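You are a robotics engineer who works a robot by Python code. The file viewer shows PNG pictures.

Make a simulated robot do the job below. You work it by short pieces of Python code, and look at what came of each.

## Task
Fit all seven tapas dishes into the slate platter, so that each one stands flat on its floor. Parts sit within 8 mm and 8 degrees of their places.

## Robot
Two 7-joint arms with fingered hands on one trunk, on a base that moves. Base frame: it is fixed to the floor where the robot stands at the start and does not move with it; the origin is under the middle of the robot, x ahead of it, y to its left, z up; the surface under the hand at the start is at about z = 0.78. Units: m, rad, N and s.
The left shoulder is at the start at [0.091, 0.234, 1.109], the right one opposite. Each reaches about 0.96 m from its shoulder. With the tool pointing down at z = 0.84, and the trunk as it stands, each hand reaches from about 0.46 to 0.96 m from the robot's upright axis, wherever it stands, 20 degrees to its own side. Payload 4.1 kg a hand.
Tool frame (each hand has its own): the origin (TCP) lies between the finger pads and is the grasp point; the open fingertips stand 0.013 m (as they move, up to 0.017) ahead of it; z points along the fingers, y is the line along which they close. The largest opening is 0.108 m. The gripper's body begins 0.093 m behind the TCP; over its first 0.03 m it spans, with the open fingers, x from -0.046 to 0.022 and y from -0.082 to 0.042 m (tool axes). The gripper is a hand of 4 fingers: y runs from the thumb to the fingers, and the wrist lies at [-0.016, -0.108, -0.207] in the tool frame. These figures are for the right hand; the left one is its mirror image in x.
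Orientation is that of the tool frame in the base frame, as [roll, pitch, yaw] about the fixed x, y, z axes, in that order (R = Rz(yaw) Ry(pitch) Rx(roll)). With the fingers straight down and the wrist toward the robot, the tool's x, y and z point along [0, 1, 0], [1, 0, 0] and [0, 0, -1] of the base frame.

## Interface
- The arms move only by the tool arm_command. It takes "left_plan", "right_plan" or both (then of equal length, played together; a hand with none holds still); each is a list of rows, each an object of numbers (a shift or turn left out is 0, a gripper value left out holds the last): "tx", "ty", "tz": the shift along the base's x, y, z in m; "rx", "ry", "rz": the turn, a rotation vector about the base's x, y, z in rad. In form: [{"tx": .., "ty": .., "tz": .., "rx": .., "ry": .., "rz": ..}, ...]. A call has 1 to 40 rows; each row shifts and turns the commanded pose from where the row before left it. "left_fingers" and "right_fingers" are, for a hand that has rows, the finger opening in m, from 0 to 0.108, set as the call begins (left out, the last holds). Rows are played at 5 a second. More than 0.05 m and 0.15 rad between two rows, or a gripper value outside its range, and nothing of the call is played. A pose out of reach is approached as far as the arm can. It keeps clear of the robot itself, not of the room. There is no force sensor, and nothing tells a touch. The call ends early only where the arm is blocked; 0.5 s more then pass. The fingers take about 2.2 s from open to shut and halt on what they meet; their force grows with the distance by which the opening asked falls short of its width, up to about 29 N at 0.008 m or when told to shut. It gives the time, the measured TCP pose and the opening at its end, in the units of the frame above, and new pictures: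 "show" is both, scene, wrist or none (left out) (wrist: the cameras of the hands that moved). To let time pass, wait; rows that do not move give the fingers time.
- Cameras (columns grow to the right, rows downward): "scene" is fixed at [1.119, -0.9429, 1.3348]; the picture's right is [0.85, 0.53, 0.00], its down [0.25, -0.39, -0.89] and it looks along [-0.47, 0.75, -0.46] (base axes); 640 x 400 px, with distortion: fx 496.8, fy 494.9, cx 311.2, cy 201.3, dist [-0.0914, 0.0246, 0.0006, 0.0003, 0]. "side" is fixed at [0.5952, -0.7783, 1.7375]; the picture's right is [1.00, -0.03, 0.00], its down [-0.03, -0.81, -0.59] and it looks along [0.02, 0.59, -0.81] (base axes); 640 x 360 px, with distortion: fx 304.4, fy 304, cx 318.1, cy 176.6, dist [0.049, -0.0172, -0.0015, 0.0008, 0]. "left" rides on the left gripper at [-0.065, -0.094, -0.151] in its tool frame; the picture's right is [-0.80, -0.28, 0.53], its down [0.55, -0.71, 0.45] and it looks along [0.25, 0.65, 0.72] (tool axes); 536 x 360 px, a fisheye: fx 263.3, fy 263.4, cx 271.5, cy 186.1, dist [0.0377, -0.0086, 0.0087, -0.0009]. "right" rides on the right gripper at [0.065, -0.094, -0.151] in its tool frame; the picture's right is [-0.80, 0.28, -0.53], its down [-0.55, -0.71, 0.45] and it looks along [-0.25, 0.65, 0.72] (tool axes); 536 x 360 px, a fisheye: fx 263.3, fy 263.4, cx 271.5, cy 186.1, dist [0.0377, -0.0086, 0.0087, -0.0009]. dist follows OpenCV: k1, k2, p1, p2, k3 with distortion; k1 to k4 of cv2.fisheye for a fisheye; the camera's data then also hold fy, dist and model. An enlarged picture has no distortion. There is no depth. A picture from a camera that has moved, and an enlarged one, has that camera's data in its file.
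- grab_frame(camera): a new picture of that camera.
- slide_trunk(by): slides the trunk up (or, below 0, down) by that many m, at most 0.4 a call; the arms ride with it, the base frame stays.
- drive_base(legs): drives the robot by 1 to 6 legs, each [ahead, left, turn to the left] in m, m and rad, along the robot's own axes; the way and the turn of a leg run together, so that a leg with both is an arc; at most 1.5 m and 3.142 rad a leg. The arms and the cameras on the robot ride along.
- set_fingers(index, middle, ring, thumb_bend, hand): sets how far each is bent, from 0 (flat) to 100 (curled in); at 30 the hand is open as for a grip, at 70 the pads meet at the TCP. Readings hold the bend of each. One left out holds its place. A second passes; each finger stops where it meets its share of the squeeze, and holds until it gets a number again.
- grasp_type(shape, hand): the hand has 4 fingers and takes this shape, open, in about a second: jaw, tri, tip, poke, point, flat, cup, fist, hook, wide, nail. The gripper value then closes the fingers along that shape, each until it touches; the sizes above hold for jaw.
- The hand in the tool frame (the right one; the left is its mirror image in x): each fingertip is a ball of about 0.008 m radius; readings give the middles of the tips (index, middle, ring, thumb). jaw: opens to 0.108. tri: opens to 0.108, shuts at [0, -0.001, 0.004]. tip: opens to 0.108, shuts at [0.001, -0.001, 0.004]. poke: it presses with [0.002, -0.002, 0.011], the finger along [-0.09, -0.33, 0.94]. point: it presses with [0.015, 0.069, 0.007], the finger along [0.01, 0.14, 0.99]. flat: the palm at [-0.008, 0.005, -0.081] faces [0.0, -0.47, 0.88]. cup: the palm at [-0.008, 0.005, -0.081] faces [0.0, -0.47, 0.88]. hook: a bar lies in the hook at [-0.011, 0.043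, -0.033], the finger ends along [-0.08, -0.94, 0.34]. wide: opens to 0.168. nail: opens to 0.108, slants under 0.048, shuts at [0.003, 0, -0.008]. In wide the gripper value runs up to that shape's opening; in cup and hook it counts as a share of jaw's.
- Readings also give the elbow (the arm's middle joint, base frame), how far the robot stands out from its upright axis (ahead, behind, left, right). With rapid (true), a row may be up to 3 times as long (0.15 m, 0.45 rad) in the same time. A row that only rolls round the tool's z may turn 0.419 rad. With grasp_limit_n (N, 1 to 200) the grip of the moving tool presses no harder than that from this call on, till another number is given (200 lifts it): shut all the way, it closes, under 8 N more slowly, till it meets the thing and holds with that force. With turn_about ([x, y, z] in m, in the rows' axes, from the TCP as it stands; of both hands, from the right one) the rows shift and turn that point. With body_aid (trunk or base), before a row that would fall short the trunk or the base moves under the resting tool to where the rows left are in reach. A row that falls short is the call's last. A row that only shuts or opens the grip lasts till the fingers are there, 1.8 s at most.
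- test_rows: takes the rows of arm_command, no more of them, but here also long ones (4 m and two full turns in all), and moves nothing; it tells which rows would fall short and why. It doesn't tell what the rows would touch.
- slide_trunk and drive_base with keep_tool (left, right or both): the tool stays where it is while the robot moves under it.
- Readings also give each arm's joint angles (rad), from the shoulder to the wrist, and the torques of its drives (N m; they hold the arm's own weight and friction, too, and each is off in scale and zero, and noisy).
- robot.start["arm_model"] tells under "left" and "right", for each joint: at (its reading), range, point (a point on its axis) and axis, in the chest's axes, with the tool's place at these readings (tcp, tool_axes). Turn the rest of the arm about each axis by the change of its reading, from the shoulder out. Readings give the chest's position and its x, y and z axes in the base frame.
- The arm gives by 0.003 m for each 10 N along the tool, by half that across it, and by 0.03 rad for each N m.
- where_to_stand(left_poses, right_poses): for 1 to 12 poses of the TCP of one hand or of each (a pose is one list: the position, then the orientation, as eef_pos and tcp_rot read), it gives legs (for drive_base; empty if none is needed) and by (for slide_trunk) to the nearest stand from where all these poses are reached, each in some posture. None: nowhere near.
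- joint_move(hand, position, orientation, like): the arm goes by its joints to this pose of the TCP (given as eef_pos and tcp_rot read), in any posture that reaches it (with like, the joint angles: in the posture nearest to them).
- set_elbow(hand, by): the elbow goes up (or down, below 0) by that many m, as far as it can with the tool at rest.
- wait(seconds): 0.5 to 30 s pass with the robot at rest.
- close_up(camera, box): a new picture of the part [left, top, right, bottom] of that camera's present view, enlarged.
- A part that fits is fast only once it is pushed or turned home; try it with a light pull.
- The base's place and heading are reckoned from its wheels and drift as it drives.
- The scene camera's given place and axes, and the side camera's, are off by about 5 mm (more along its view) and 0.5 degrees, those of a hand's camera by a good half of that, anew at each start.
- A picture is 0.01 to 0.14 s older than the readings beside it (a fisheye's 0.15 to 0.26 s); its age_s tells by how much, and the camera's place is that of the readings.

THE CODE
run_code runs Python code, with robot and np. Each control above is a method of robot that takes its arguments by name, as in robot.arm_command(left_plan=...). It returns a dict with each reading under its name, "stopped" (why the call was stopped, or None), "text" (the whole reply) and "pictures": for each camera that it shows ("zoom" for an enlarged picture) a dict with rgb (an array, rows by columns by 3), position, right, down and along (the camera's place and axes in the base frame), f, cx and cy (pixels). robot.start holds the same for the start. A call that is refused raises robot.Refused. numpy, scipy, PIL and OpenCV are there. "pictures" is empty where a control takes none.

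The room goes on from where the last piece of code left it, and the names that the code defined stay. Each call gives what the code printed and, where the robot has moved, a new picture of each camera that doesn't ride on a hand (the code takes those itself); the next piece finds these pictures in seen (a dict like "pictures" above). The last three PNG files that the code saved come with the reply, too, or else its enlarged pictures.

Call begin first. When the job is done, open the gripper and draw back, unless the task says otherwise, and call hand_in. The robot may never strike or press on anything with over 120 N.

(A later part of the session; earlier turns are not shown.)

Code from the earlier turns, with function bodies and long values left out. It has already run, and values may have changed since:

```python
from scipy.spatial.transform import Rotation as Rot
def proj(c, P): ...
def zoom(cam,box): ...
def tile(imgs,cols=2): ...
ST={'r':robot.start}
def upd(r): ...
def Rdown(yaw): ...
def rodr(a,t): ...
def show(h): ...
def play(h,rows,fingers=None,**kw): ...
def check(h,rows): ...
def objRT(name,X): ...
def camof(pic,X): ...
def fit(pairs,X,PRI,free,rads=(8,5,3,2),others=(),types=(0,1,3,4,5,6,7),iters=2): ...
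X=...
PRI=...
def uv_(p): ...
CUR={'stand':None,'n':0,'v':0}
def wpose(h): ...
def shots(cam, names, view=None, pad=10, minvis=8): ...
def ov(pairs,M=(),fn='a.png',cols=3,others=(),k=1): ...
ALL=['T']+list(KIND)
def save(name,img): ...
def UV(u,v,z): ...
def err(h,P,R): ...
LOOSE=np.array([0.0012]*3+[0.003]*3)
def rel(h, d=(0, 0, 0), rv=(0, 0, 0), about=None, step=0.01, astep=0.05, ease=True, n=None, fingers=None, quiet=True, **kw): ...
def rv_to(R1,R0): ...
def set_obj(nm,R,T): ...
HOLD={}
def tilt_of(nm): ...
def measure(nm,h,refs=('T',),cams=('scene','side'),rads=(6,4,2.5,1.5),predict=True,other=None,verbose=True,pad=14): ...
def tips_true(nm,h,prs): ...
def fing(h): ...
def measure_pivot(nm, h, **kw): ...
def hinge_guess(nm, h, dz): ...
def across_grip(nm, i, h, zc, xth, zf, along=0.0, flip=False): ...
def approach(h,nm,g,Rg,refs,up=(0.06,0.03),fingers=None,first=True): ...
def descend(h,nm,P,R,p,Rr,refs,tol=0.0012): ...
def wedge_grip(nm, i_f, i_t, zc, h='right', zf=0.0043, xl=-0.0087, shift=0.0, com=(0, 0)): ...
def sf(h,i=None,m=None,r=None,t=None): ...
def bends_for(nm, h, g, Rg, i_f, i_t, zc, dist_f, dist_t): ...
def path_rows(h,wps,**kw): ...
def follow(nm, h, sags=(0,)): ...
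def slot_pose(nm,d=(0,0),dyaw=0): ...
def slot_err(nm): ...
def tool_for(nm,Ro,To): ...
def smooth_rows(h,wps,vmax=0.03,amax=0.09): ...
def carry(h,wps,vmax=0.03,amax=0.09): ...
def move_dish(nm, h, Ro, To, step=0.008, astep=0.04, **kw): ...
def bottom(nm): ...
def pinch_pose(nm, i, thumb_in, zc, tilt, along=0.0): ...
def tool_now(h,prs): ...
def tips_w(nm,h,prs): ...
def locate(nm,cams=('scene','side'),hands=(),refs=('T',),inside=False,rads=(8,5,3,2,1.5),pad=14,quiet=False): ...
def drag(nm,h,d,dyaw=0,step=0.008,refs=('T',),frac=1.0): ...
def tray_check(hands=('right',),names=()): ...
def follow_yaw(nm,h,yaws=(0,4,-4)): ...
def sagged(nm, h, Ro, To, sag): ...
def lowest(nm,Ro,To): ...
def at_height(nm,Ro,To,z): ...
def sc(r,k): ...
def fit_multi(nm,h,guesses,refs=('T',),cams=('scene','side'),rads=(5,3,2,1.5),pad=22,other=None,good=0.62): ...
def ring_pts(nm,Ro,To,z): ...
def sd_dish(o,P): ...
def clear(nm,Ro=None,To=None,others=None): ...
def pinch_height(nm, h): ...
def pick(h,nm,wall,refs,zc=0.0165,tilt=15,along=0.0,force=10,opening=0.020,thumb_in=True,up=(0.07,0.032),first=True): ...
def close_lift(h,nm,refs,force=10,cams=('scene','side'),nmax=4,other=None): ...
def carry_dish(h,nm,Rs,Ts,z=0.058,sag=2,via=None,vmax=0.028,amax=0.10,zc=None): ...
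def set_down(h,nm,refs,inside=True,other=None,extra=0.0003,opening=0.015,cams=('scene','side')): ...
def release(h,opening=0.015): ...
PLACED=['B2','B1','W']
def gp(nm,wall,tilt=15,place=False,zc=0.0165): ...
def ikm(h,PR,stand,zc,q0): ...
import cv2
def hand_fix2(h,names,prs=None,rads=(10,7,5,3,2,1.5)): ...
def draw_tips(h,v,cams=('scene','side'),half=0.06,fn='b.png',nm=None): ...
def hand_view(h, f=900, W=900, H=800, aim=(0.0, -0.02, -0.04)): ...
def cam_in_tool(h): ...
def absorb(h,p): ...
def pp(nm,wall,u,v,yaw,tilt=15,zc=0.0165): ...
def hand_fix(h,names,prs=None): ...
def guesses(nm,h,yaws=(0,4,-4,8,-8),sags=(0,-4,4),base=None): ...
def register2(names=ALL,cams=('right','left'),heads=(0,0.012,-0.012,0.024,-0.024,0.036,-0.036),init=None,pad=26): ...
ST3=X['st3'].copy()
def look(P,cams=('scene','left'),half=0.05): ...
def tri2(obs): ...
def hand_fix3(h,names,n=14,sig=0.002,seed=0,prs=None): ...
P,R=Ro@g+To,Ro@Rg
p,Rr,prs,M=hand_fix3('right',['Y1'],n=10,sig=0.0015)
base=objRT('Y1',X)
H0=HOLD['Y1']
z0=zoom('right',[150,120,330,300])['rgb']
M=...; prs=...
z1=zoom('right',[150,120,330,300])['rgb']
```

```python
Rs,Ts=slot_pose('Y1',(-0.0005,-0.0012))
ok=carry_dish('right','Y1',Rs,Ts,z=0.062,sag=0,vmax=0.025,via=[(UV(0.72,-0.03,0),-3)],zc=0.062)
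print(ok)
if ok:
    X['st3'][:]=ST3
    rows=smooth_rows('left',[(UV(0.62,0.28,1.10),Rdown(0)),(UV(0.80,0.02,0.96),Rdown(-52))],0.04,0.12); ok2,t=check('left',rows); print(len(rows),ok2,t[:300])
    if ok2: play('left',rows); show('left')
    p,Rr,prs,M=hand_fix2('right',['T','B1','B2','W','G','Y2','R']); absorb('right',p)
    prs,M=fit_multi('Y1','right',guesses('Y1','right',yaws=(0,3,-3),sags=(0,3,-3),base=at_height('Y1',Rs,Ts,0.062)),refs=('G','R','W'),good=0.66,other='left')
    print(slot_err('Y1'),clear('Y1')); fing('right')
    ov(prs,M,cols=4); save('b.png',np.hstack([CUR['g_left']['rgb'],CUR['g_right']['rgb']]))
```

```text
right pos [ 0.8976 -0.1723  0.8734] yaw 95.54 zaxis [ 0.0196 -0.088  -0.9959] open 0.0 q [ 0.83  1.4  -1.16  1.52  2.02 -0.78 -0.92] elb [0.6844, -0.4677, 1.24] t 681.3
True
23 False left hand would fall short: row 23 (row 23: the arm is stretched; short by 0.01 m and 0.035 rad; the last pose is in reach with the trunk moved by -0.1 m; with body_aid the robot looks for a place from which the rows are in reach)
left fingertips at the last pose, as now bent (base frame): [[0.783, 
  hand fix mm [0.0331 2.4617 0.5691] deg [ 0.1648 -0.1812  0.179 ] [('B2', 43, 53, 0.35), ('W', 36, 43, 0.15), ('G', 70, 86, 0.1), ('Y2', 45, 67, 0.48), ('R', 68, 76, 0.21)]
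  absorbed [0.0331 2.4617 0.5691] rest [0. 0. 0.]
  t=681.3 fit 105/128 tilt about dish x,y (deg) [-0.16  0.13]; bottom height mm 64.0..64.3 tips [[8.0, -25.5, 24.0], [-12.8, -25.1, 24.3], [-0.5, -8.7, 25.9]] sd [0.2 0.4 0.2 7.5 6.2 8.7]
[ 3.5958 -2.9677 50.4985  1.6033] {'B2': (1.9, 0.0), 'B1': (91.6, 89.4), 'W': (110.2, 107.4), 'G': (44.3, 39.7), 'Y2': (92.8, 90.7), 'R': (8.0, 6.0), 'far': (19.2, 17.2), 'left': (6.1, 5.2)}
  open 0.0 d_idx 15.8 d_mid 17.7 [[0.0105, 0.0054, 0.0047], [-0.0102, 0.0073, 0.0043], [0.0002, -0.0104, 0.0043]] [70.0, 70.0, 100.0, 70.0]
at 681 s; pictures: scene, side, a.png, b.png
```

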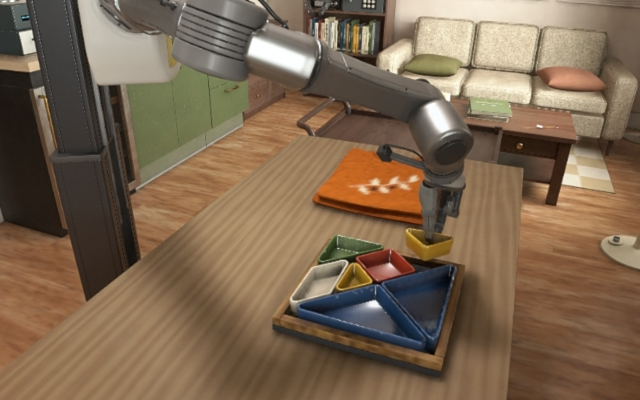

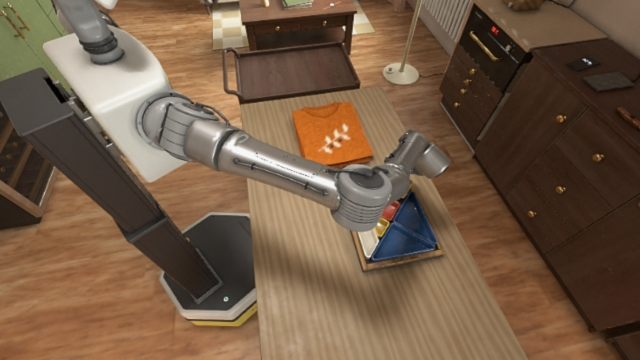

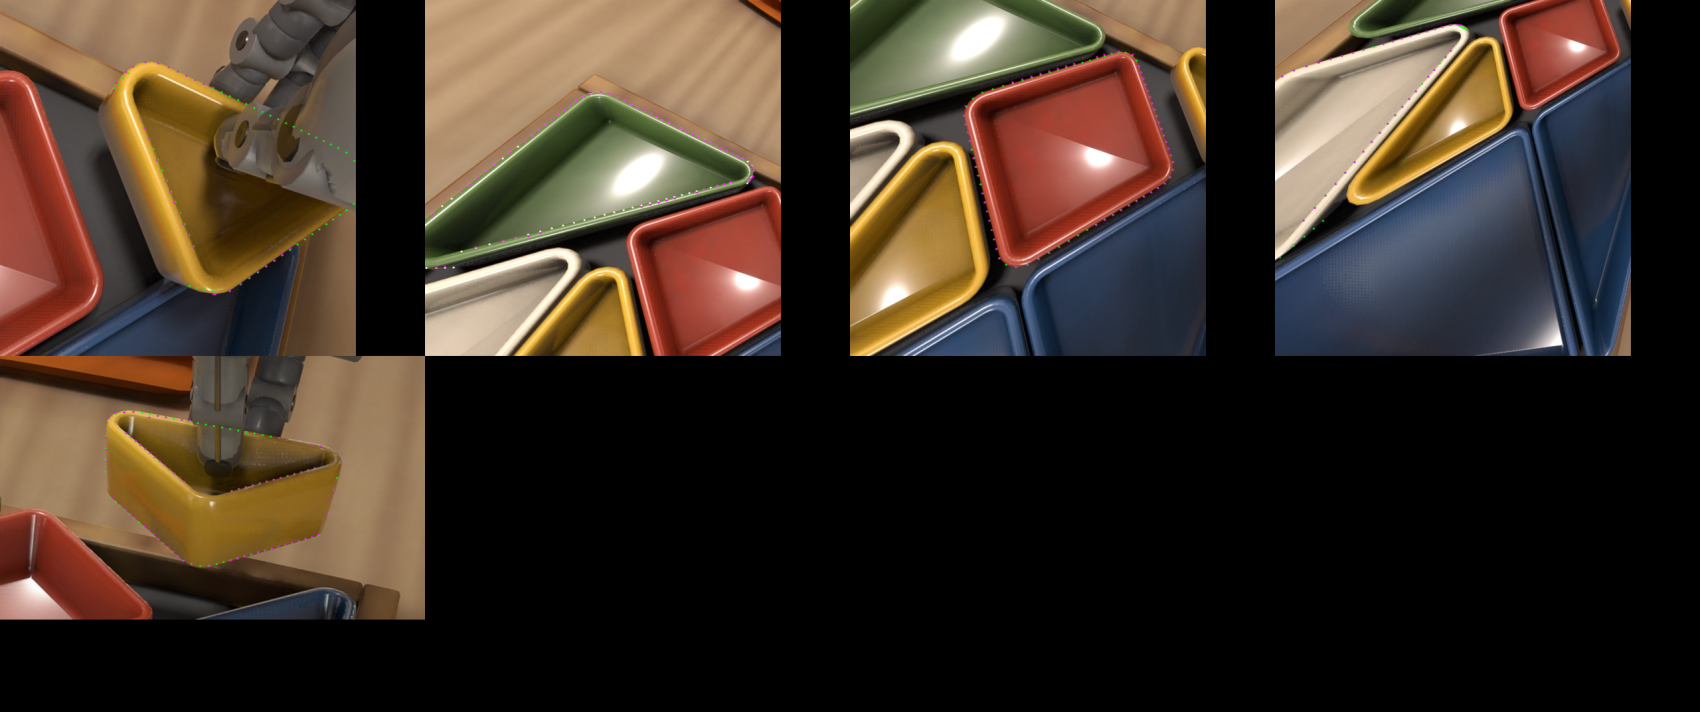

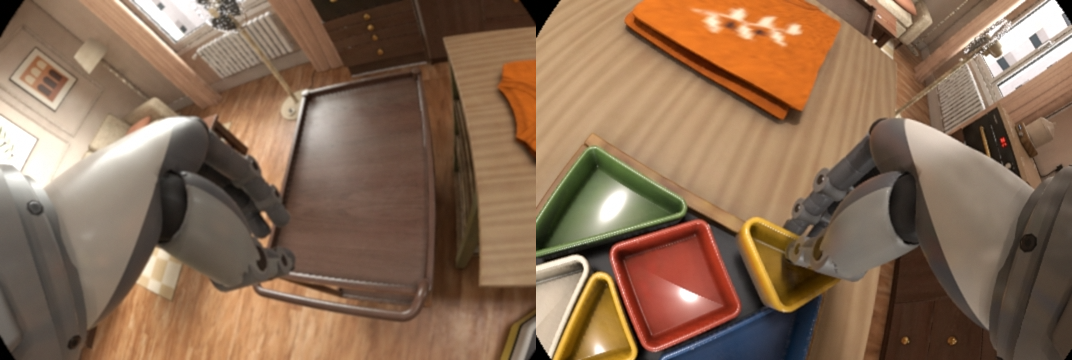

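```python
rows=smooth_rows('left',[(UV(0.62,0.28,1.10),Rdown(0)),(UV(0.72,-0.05,0.96),Rdown(-40))],0.04,0.12); ok2,t=check('left',rows); print(len(rows),ok2,t[:300])
if ok2: play('left',rows); show('left')
Ro,To=at_height('Y1',Rs,Ts,0.051)
move_dish('Y1','right',Ro,To,step=0.005); upd(robot.wait(seconds=0.5))
prs,M=fit_multi('Y1','right',guesses('Y1','right',yaws=(0,2,-2),sags=(0,2,-2)),refs=('G','R','B2'),good=0.66,other='left')
print(slot_err('Y1'),clear('Y1')); fing('right')
ov([p for p in prs if p[1]=='Y1'],M,cols=4); p,R_=wpose('right'); save('b.png',tile(look(p+[0,0,-0.015],half=0.055),2))
```

```text
24 True every row is in reach
left fingertips at the last pose, as now bent (base frame): [[0.72, 0.06, 0.955], [0.732, 0.073, 0.955], [0.726, 0.102, 1.019], [0.701, 0.087, 0.956]]
left pos [0.7144 0.0776 0.9601] yaw -39.35 zaxis [-0.0038 -0.0021 -1.    ] open 0.0161 q [ 1.27  0.23 -1.14  1.42  1.28 -1.01 -0.07] elb [0.3142, 0.2764, 1.1549] t 687.4
  t=690.1 fit 125/193 tilt about dish x,y (deg) [ 0.14 -2.14]; bottom height mm 48.9..51.9 tips [[9.0, -26.2, 25.5], [-10.9, -26.8, 25.9], [1.0, -9.3, 27.9]] sd [0.2 0.2 0.2 6.7 4.9 5.5]
[-3.1189 -1.4229 36.7927  1.3792] {'B2': (7.8, 5.2), 'B1': (89.3, 87.8), 'W': (105.7, 104.2), 'G': (37.5, 34.1), 'Y2': (89.2, 88.0), 'R': (4.5, 3.5), 'far': (25.9, 23.4), 'left': (4.6, 3.7)}
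  open 0.0 d_idx 15.8 d_mid 19.1 [[0.0105, 0.0054, 0.0047], [-0.0091, 0.0087, 0.005], [0.0002, -0.0104, 0.0043]] [70.0, 69.0, 100.0, 70.0]
at 690 s; pictures: scene, side, a.png, b.png
```

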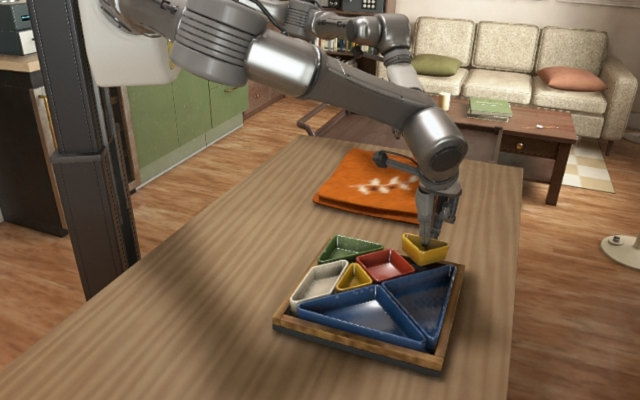

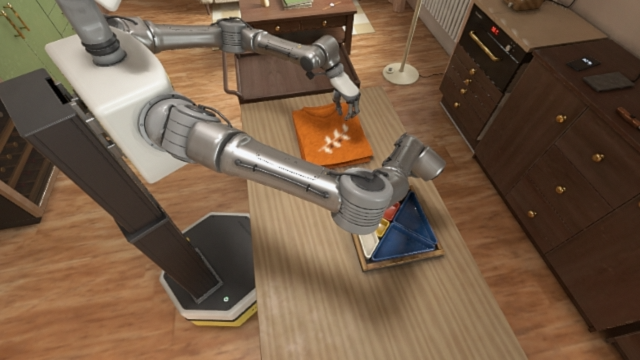

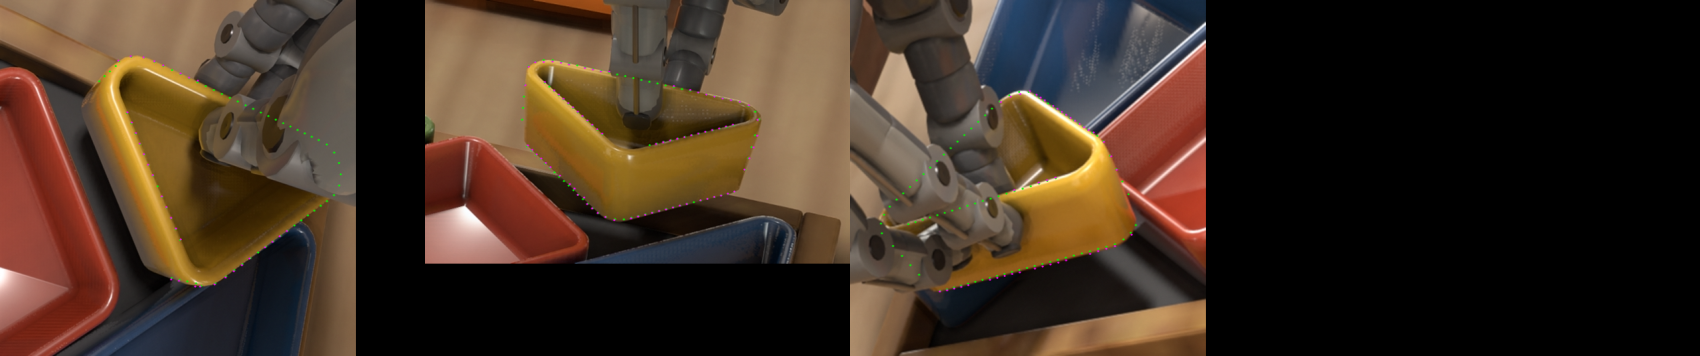

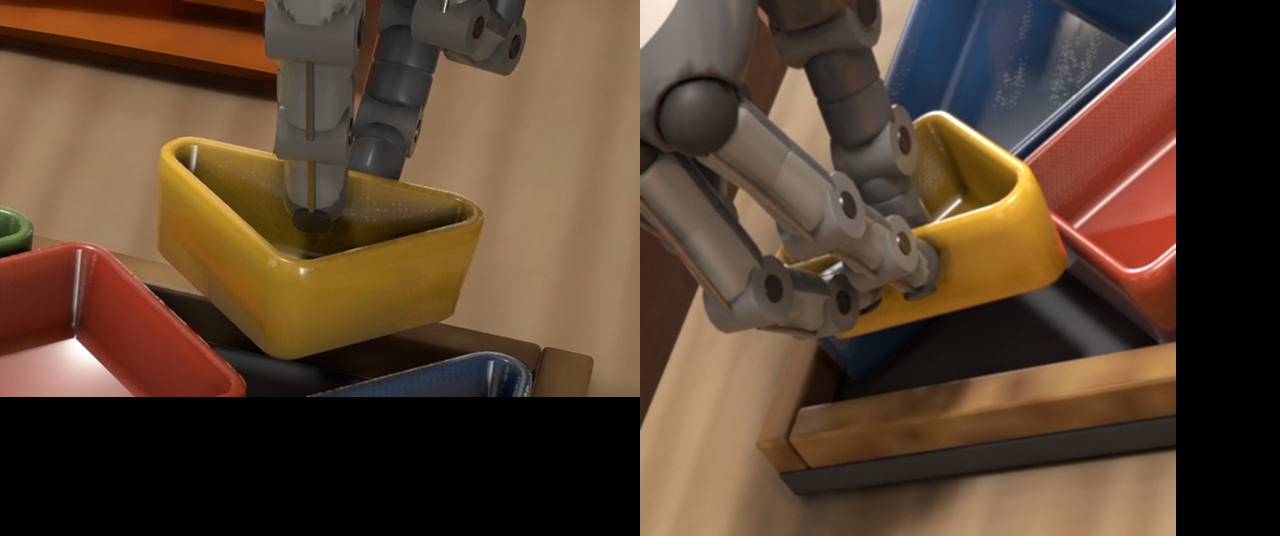

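```python
def roll_guesses(nm,h,base=None):
    out=guesses(nm,h,yaws=(0,1.5,-1.5),sags=(0,),base=base); p,R=wpose(h); c=p+R[:,2]*0.0035; Ro,To=out[0]
    for ax,a in [(R[:,1],2),(R[:,1],-2),(R[:,0],2),(R[:,0],-2)]:
        dR=rodr(ax,np.radians(a)); out.append((dR@Ro,c+dR@(To-c)))
    return out
prs,M=fit_multi('Y1','right',roll_guesses('Y1','right'),refs=('G','R','B2'),good=0.8,other='left',rads=(3,2,1.5,1.2))
print(slot_err('Y1'),clear('Y1'))
Ro,To=at_height('Y1',Rs,Ts,0.034)
move_dish('Y1','right',Ro,To,step=0.004); upd(robot.wait(seconds=0.5))
prs,M=fit_multi('Y1','right',roll_guesses('Y1','right',base=(Ro,To)),refs=('G','R','B2'),good=0.8,other='left',rads=(4,2.5,1.5,1.2))
print(slot_err('Y1'),clear('Y1')); fing('right')
ov([p for p in prs if p[1]=='Y1'],M,cols=3); p,R_=wpose('right'); save('b.png',tile(look(p+[0,0,-0.015],half=0.055),2))
```

```text
t=690.1 fit 139/191 tilt about dish x,y (deg) [ 0.34 -1.65]; bottom height mm 49.2..51.5 tips [[9.4, -26.1, 25.7], [-10.5, -26.9, 26.0], [1.2, -9.3, 27.9]] sd [0.2 0.2 0.1 6.6 4.5 5.4]
[-2.5897 -1.5937 36.7816  1.0511] {'B2': (7.3, 5.1), 'B1': (89.4, 87.8), 'W': (106.2, 104.5), 'G': (38.1, 34.4), 'Y2': (89.6, 88.3), 'R': (4.9, 3.8), 'far': (25.3, 22.9), 'left': (5.0, 4.0)}
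  t=692.5 fit 94/149 tilt about dish x,y (deg) [0.2  0.76]; bottom height mm 33.7..34.8 tips [[9.4, -24.8, 26.7], [-11.2, -24.9, 27.2], [1.0, -8.9, 27.7]] sd [0.2 0.2 0.2 7.4 4.9 5.8]
[-0.4721 -1.5083 20.6341 -0.2003] {'B2': (6.2, 4.8), 'B1': (90.3, 88.0), 'W': (108.4, 105.8), 'G': (40.3, 35.5), 'Y2': (91.6, 89.6), 'R': (6.5, 4.5), 'far': (23.1, 21.2), 'left': (5.3, 4.4)}
  open 0.0 d_idx 14.7 d_mid 17.4 [[0.0106, 0.0043, 0.0038], [-0.0099, 0.007, 0.0036], [0.0002, -0.0104, 0.0043]] [70.0, 70.0, 100.0, 70.0]
at 693 s; pictures: scene, side, a.png, b.png
```

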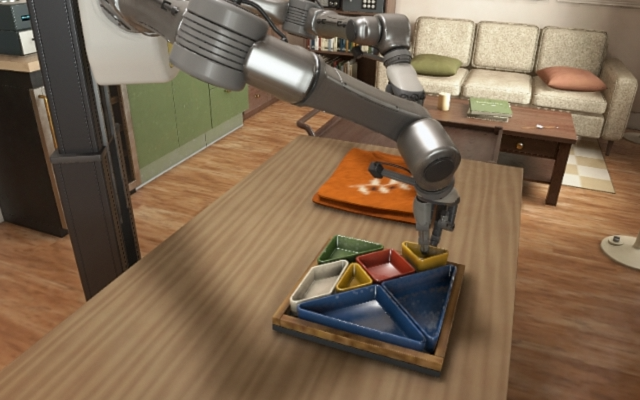

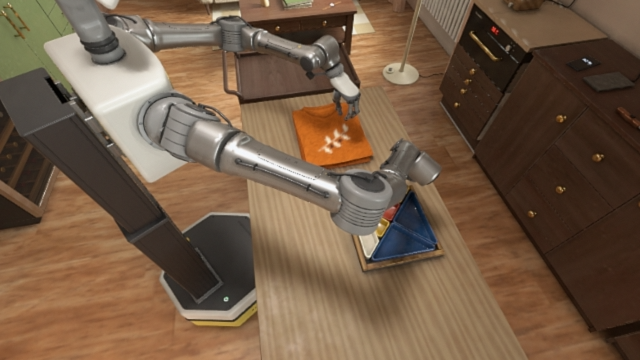

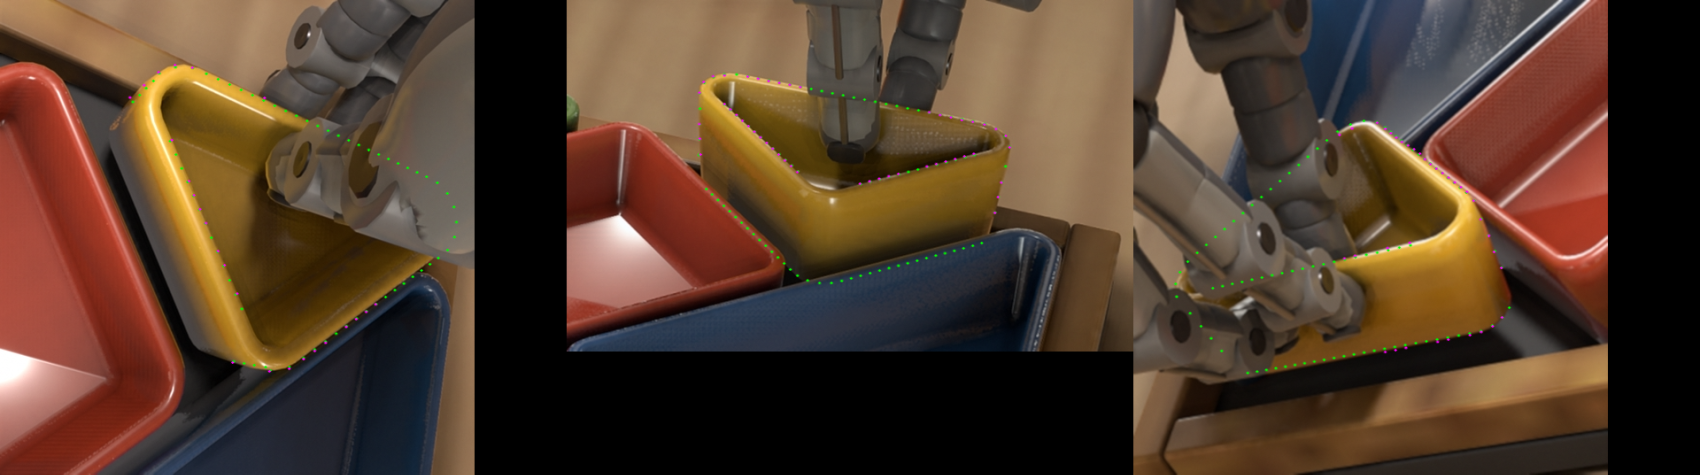

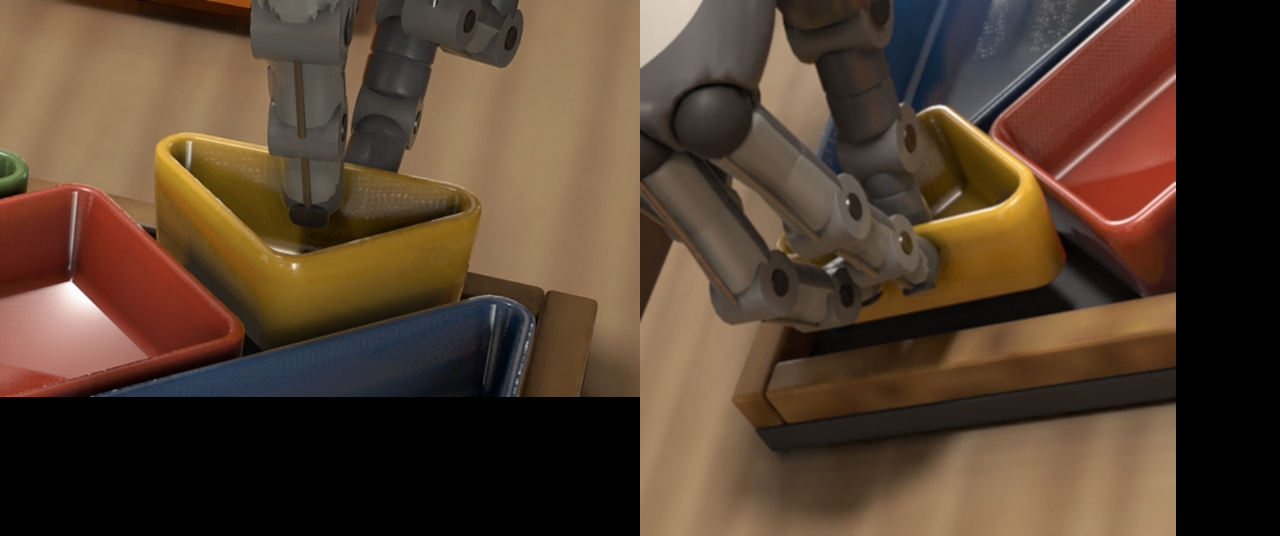

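```python
R0,T0=objRT('Y1',X)
rel('right',[0,0,-0.0155],step=0.004); upd(robot.wait(seconds=0.5))
prs,M=fit_multi('Y1','right',roll_guesses('Y1','right',base=(R0,T0-[0,0,0.0155])),refs=('G','R','B2'),good=0.8,other='left',rads=(4,2.5,1.5,1.2))
print(slot_err('Y1'),clear('Y1')); fing('right')
ov([p for p in prs if p[1]=='Y1'],M,cols=3); p,R_=wpose('right'); save('b.png',tile(look(p+[0,0,-0.012],half=0.04),2))
```

```text
t=694.8 fit 77/128 tilt about dish x,y (deg) [-1.71  2.62]; bottom height mm 15.3..19.2 tips [[8.0, -24.0, 28.2], [-11.6, -25.1, 26.8], [-0.3, -8.1, 29.4]] sd [0.2 0.2 0.2 8.4 5.6 6.1]
[-0.0789 -0.8791  3.3347  0.4764] {'B2': (6.2, 4.7), 'B1': (91.1, 87.6), 'W': (108.8, 104.9), 'G': (40.6, 34.9), 'Y2': (92.1, 88.6), 'R': (7.4, 4.1), 'far': (22.8, 21.4), 'left': (4.6, 4.1)}
  open 0.0 d_idx 14.7 d_mid 18.6 [[0.0106, 0.0043, 0.0038], [-0.0086, 0.0082, 0.0047], [0.0002, -0.0104, 0.0043]] [70.0, 70.0, 100.0, 70.0]
at 695 s; pictures: scene, side, a.png, b.png
```

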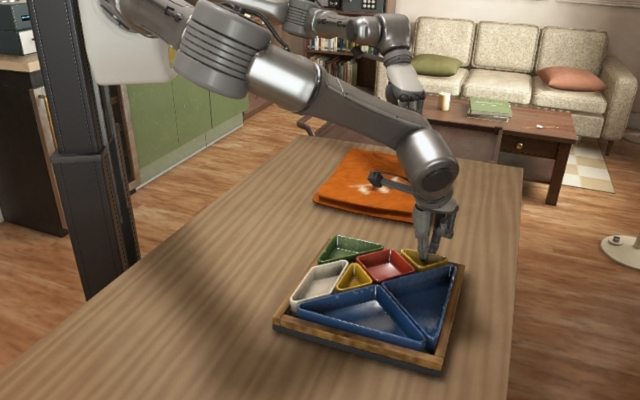

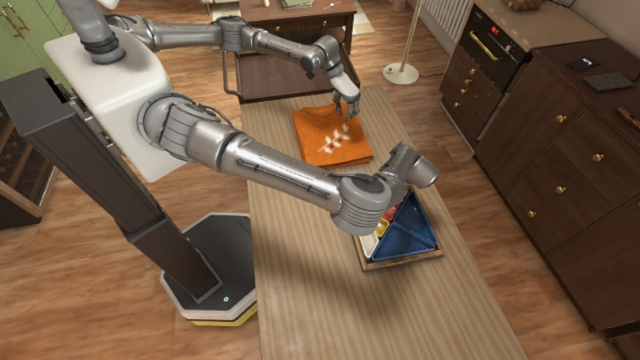

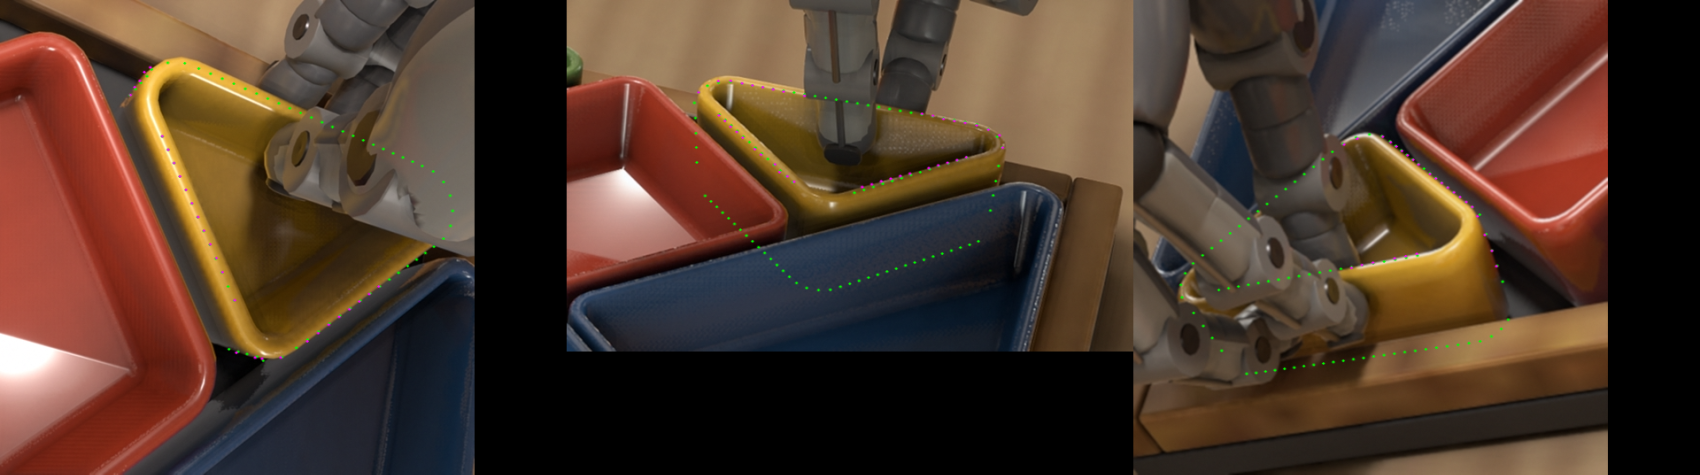

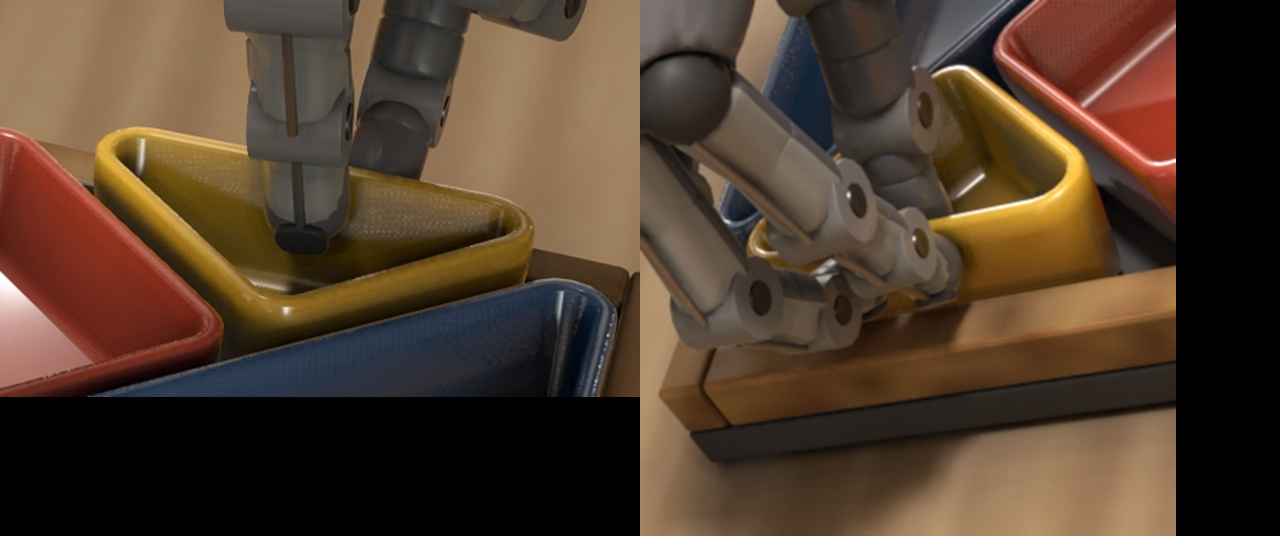

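```python
def nail_view(fn='a.png'):
    p,R_=wpose('right'); o=shots('left',['G','R','T','B2']); v=o[0][0]['view']; PRI[v]=(np.zeros(6),LOOSE); fit(o,X,PRI,[v],rads=(4,2.5,1.5),others=ALL)
    g=CUR['g_left']; cc=camof(g,X); Pn=p+R_[:,1]*0.012+[0,0,-0.012]; uv=proj(cc,np.array([Pn]))[0]
    z=dict(zoom('left',[uv[0]-17,uv[1]-17,uv[0]+17,uv[1]+17])); z.update(cam='left',stand=g['stand'],view=v); cz=camof(z,X); k=1.6
    im=cv2.resize(z['rgb'],None,fx=k,fy=k,interpolation=cv2.INTER_CUBIC); im=np.clip(im.astype(float)*1.5,0,255).astype(np.uint8); raw=im.copy()
    Rt,Tt=objRT('T',X); a=X['tshape'][0]; xs=((p-Tt)@Rt)[0]
    def ln(P0,P1,col):
        q=proj(cz,np.array([P0,P1])); cv2.line(im,tuple(int((x+.5)*k) for x in q[0]),tuple(int((x+.5)*k) for x in q[1]),col,1,cv2.LINE_AA)
    for dy,hh,col in [(0,0.028,(0,255,0)),(0.005,0.028,(0,160,0)),(0,0.032,(255,0,255)),(0,0.036,(0,200,255))]:
        ln(Tt+Rt@[xs-0.03,a+dy,hh],Tt+Rt@[xs+0.03,a+dy,hh],col)
    T=np.array(ST['r']['right_fingertips'])@R_.T+p
    for t in T[:2]:
        q=proj(cz,np.array([t,t+0.008*cz['right']])); cv2.circle(im,tuple(int((x+.5)*k) for x in q[0]),int(np.linalg.norm(q[1]-q[0])*k),(255,255,0),1,cv2.LINE_AA)
    print('tips over table / beyond rim face',[(round((t[2]-X['zt'][0])*1000,1),round((((t-Tt)@Rt)[1]-a)*1000,1)) for t in T[[0,1,3]]],X['tshape'])
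    save(fn,np.hstack([raw,im]))
nail_view()
```

```text
tips over table / beyond rim face [(np.float64(45.2), np.float64(4.1)), (np.float64(44.7), np.float64(5.3)), (np.float64(46.3), np.float64(-11.9))] [0.1208 0.1349 0.0136 0.0283]
at 695 s; pictures: a.png
```

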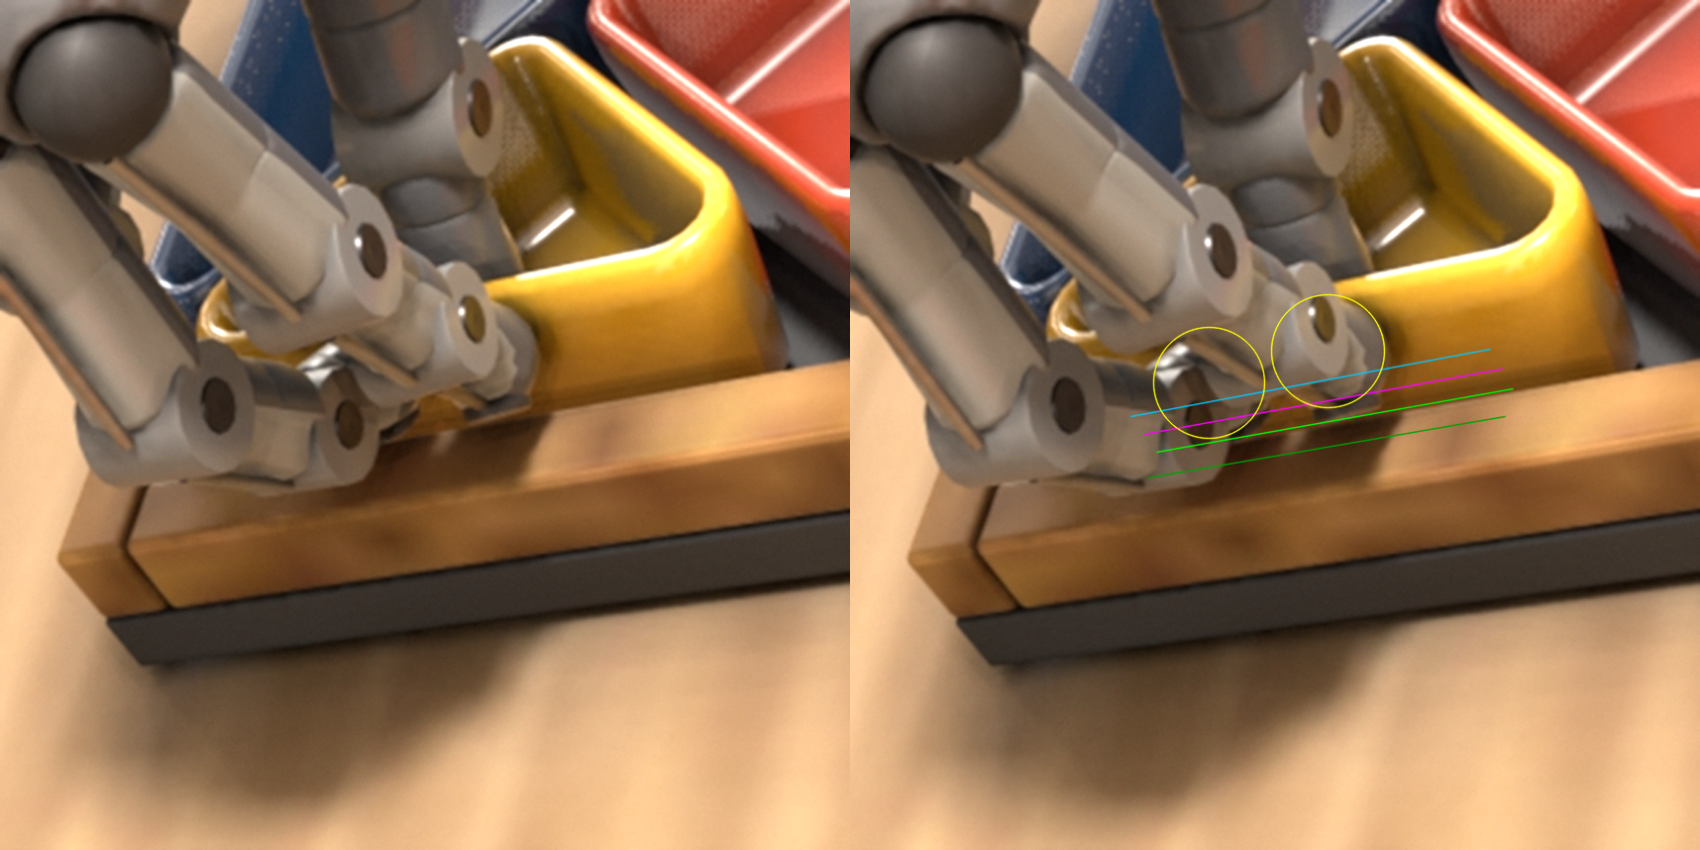

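```python
rel('right',[0,0,-0.004],step=0.002); upd(robot.wait(seconds=0.5)); show('right')
set_obj('Y1',*slot_pose('Y1',(-0.0005,-0.0013)))
prs,M=locate('Y1',hands=['right','left'],refs=('G','R','B2'),inside=True,rads=(3,2,1.5,1.2)); print(clear('Y1')); fing('right')
ov([p for p in prs if p[1]=='Y1'],M,cols=3,fn='b.png')
nail_view()
```

```text
right pos [ 0.8946 -0.1707  0.8263] yaw 92.65 zaxis [ 0.0439 -0.0804 -0.9958] open 0.0 q [ 0.78  1.36 -1.2   1.52  1.95 -0.64 -0.87] elb [0.6839, -0.4609, 1.2188] t 696.6
  Y1 z 14.7 [('scene', 'Y1', '30/49', 0.15), ('right', 'Y1', '30/40', 0.14), ('right', 'G', '58/67', 0.07), ('right', 'R', '58/76', 0.24), ('right', 'B2', '29/38', 0.19), ('left', 'Y1', '25/35', 0.09), ('left', 'G', '35/86', 0.51), ('left', 'R', '44/67', 0.13), ('left', 'B2', '15/40', 0.07)] slot [-1.0841 -2.6115  1.0529 -0.4806]
{'B2': (5.8, 4.0), 'B1': (89.0, 86.8), 'W': (107.4, 105.0), 'G': (39.8, 35.4), 'Y2': (90.5, 88.7), 'R': (5.3, 3.4), 'far': (23.6, 21.6), 'left': (6.2, 5.4)}
  open 0.0 d_idx 14.7 d_mid 18.6 [[0.0106, 0.0043, 0.0038], [-0.0086, 0.0082, 0.0047], [0.0002, -0.0104, 0.0043]] [70.0, 70.0, 100.0, 70.0]
tips over table / beyond rim face [(np.float64(42.4), np.float64(3.2)), (np.float64(41.9), np.float64(4.4)), (np.float64(43.5), np.float64(-12.8))] [0.1208 0.1349 0.0136 0.0283]
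at 697 s; pictures: scene, side, b.png, a.png
```

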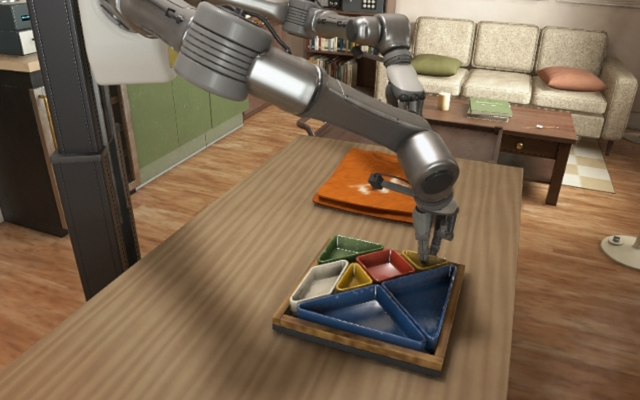

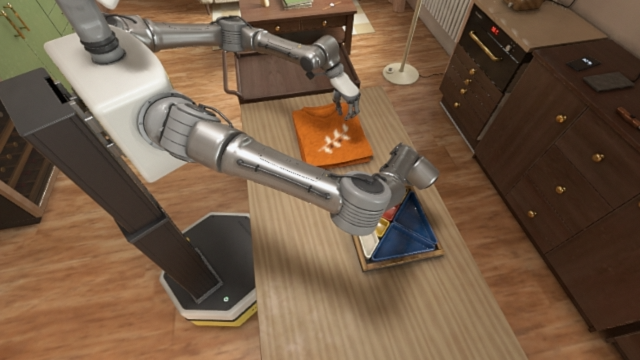

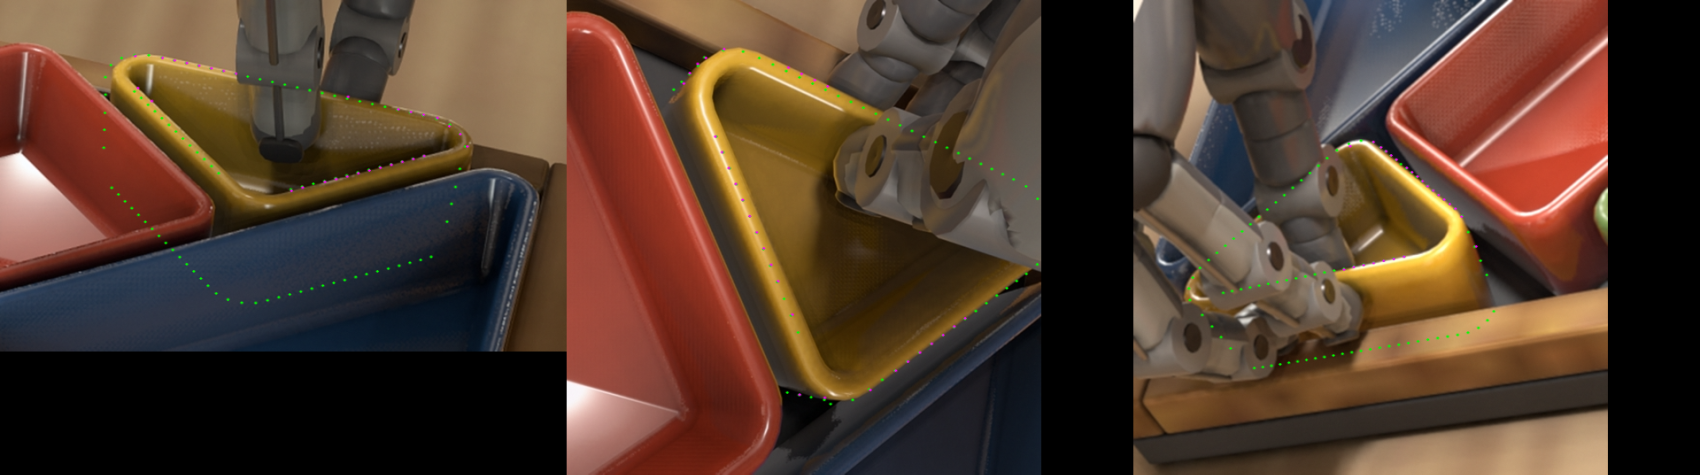

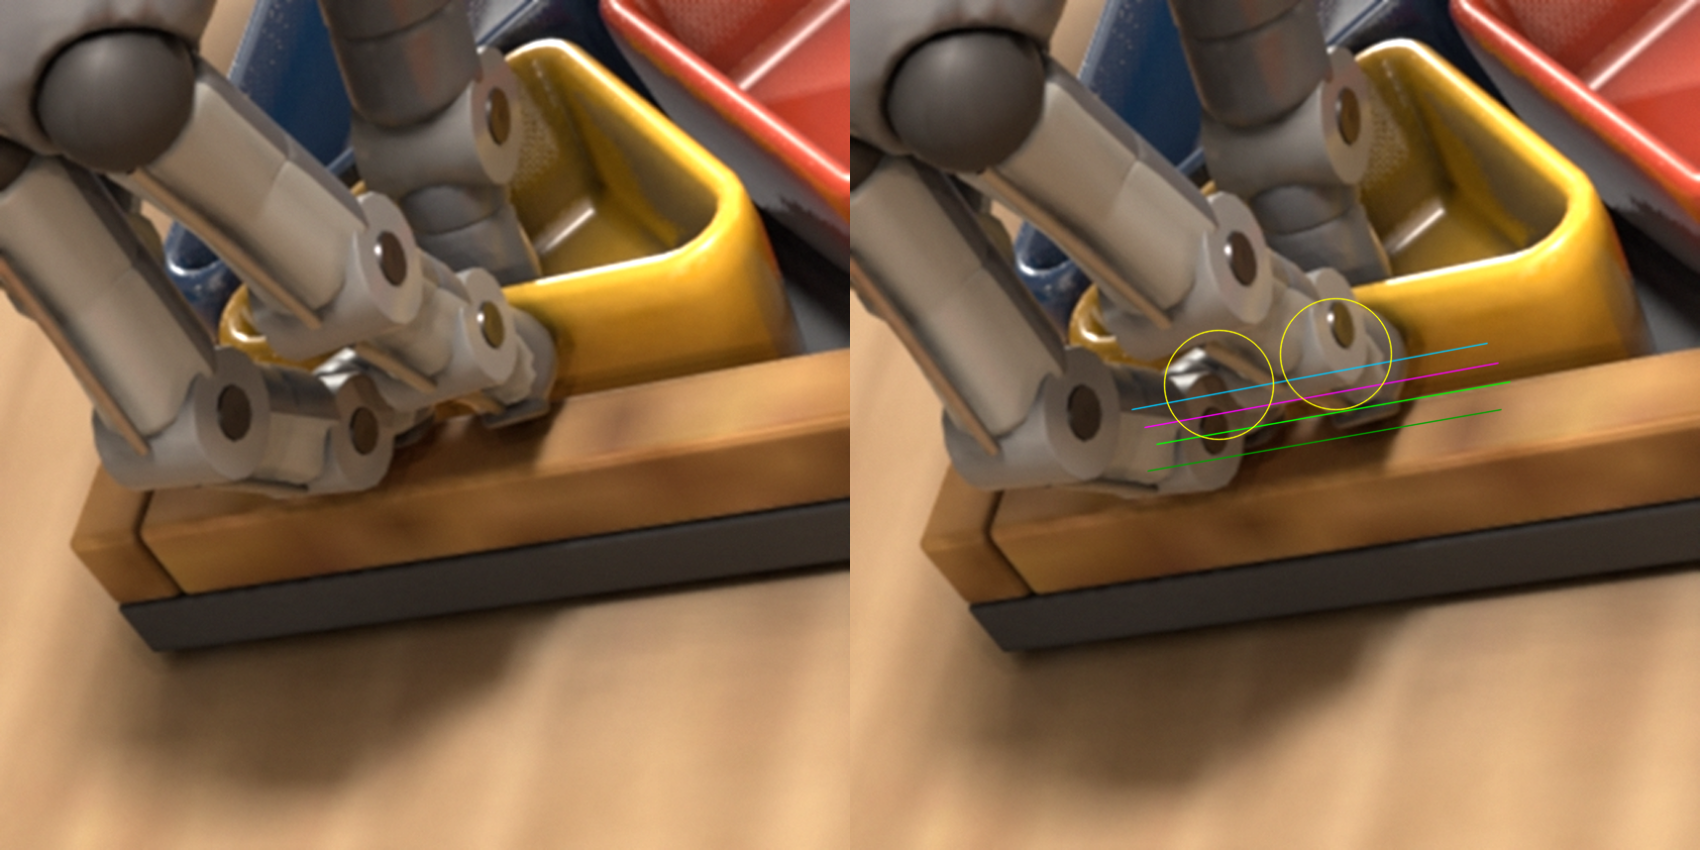

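```python
release('right',0.012)
p,R_=wpose('right'); ims=look(p+[0,0,-0.012],half=0.04)
rel('right',[0,0,0.025],step=0.006); rel('right',[0,0,0.09],step=0.02); show('right')
PLACED.append('Y1'); HOLD.pop('Y1',None)
prs,M=tray_check(('right','left'),PLACED)
save('a.png',tile(ims,2)); save('b.png',tile([p['rgb'] for p,n in prs if n=='T'],2))
```

```text
open 0.0109 d_idx 27.8 d_mid 28.4 [[0.0104, 0.013, 0.005], [-0.0087, 0.0136, 0.0041], [-0.0003, -0.0148, 0.0038]] [65.0, 65.0, 95.0, 66.0]
right pos [ 0.8938 -0.17    0.9393] yaw 92.65 zaxis [ 0.0439 -0.0804 -0.9958] open 0.011 q [ 0.9   1.52 -1.16  1.67  1.98 -0.77 -0.75] elb [0.674, -0.4878, 1.2822] t 702.0
platter moved mm,mrad [ 0.0537 -0.0514 -0.7921]
  B2 [ 1.6676 -1.6657  0.8148 -0.1503] [('scene', '114/158', 0.23), ('side', '59/81', 0.22), ('right', '51/67', 0.07), ('left', '50/80', 0.16)]
  B1 [ 0.9231 -1.2051  0.1637 -0.5314] [('scene', '67/83', 0.16), ('side', '60/79', 0.15), ('left', '67/111', 0.28)]
  W [-1.489  -2.3177  0.4799  0.1534] [('scene', '76/79', 0.06), ('side', '26/32', 0.11), ('right', '50/63', 0.14), ('left', '73/79', 0.08)]
  G [-1.9529  1.4303  0.5437 -0.2825] [('scene', '76/84', 0.07), ('right', '73/95', 0.31), ('left', '61/86', 0.13)]
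  Y2 [-2.5515 -3.2423  0.5303 -1.3332] [('scene', '57/60', 0.36), ('right', '50/64', 0.31), ('left', '40/56', 0.46)]
  R [-2.177  -2.801   0.7525  0.0512] [('scene', '57/65', 0.29), ('right', '51/76', 0.38), ('left', '52/67', 0.34)]
  Y1 [-0.5236 -2.244  -0.2216 -1.0372] [('scene', '38/57', 0.42), ('right', '37/69', 0.54), ('left', '47/67', 0.37)]
at 702 s; pictures: scene, side, a.png, b.png
```

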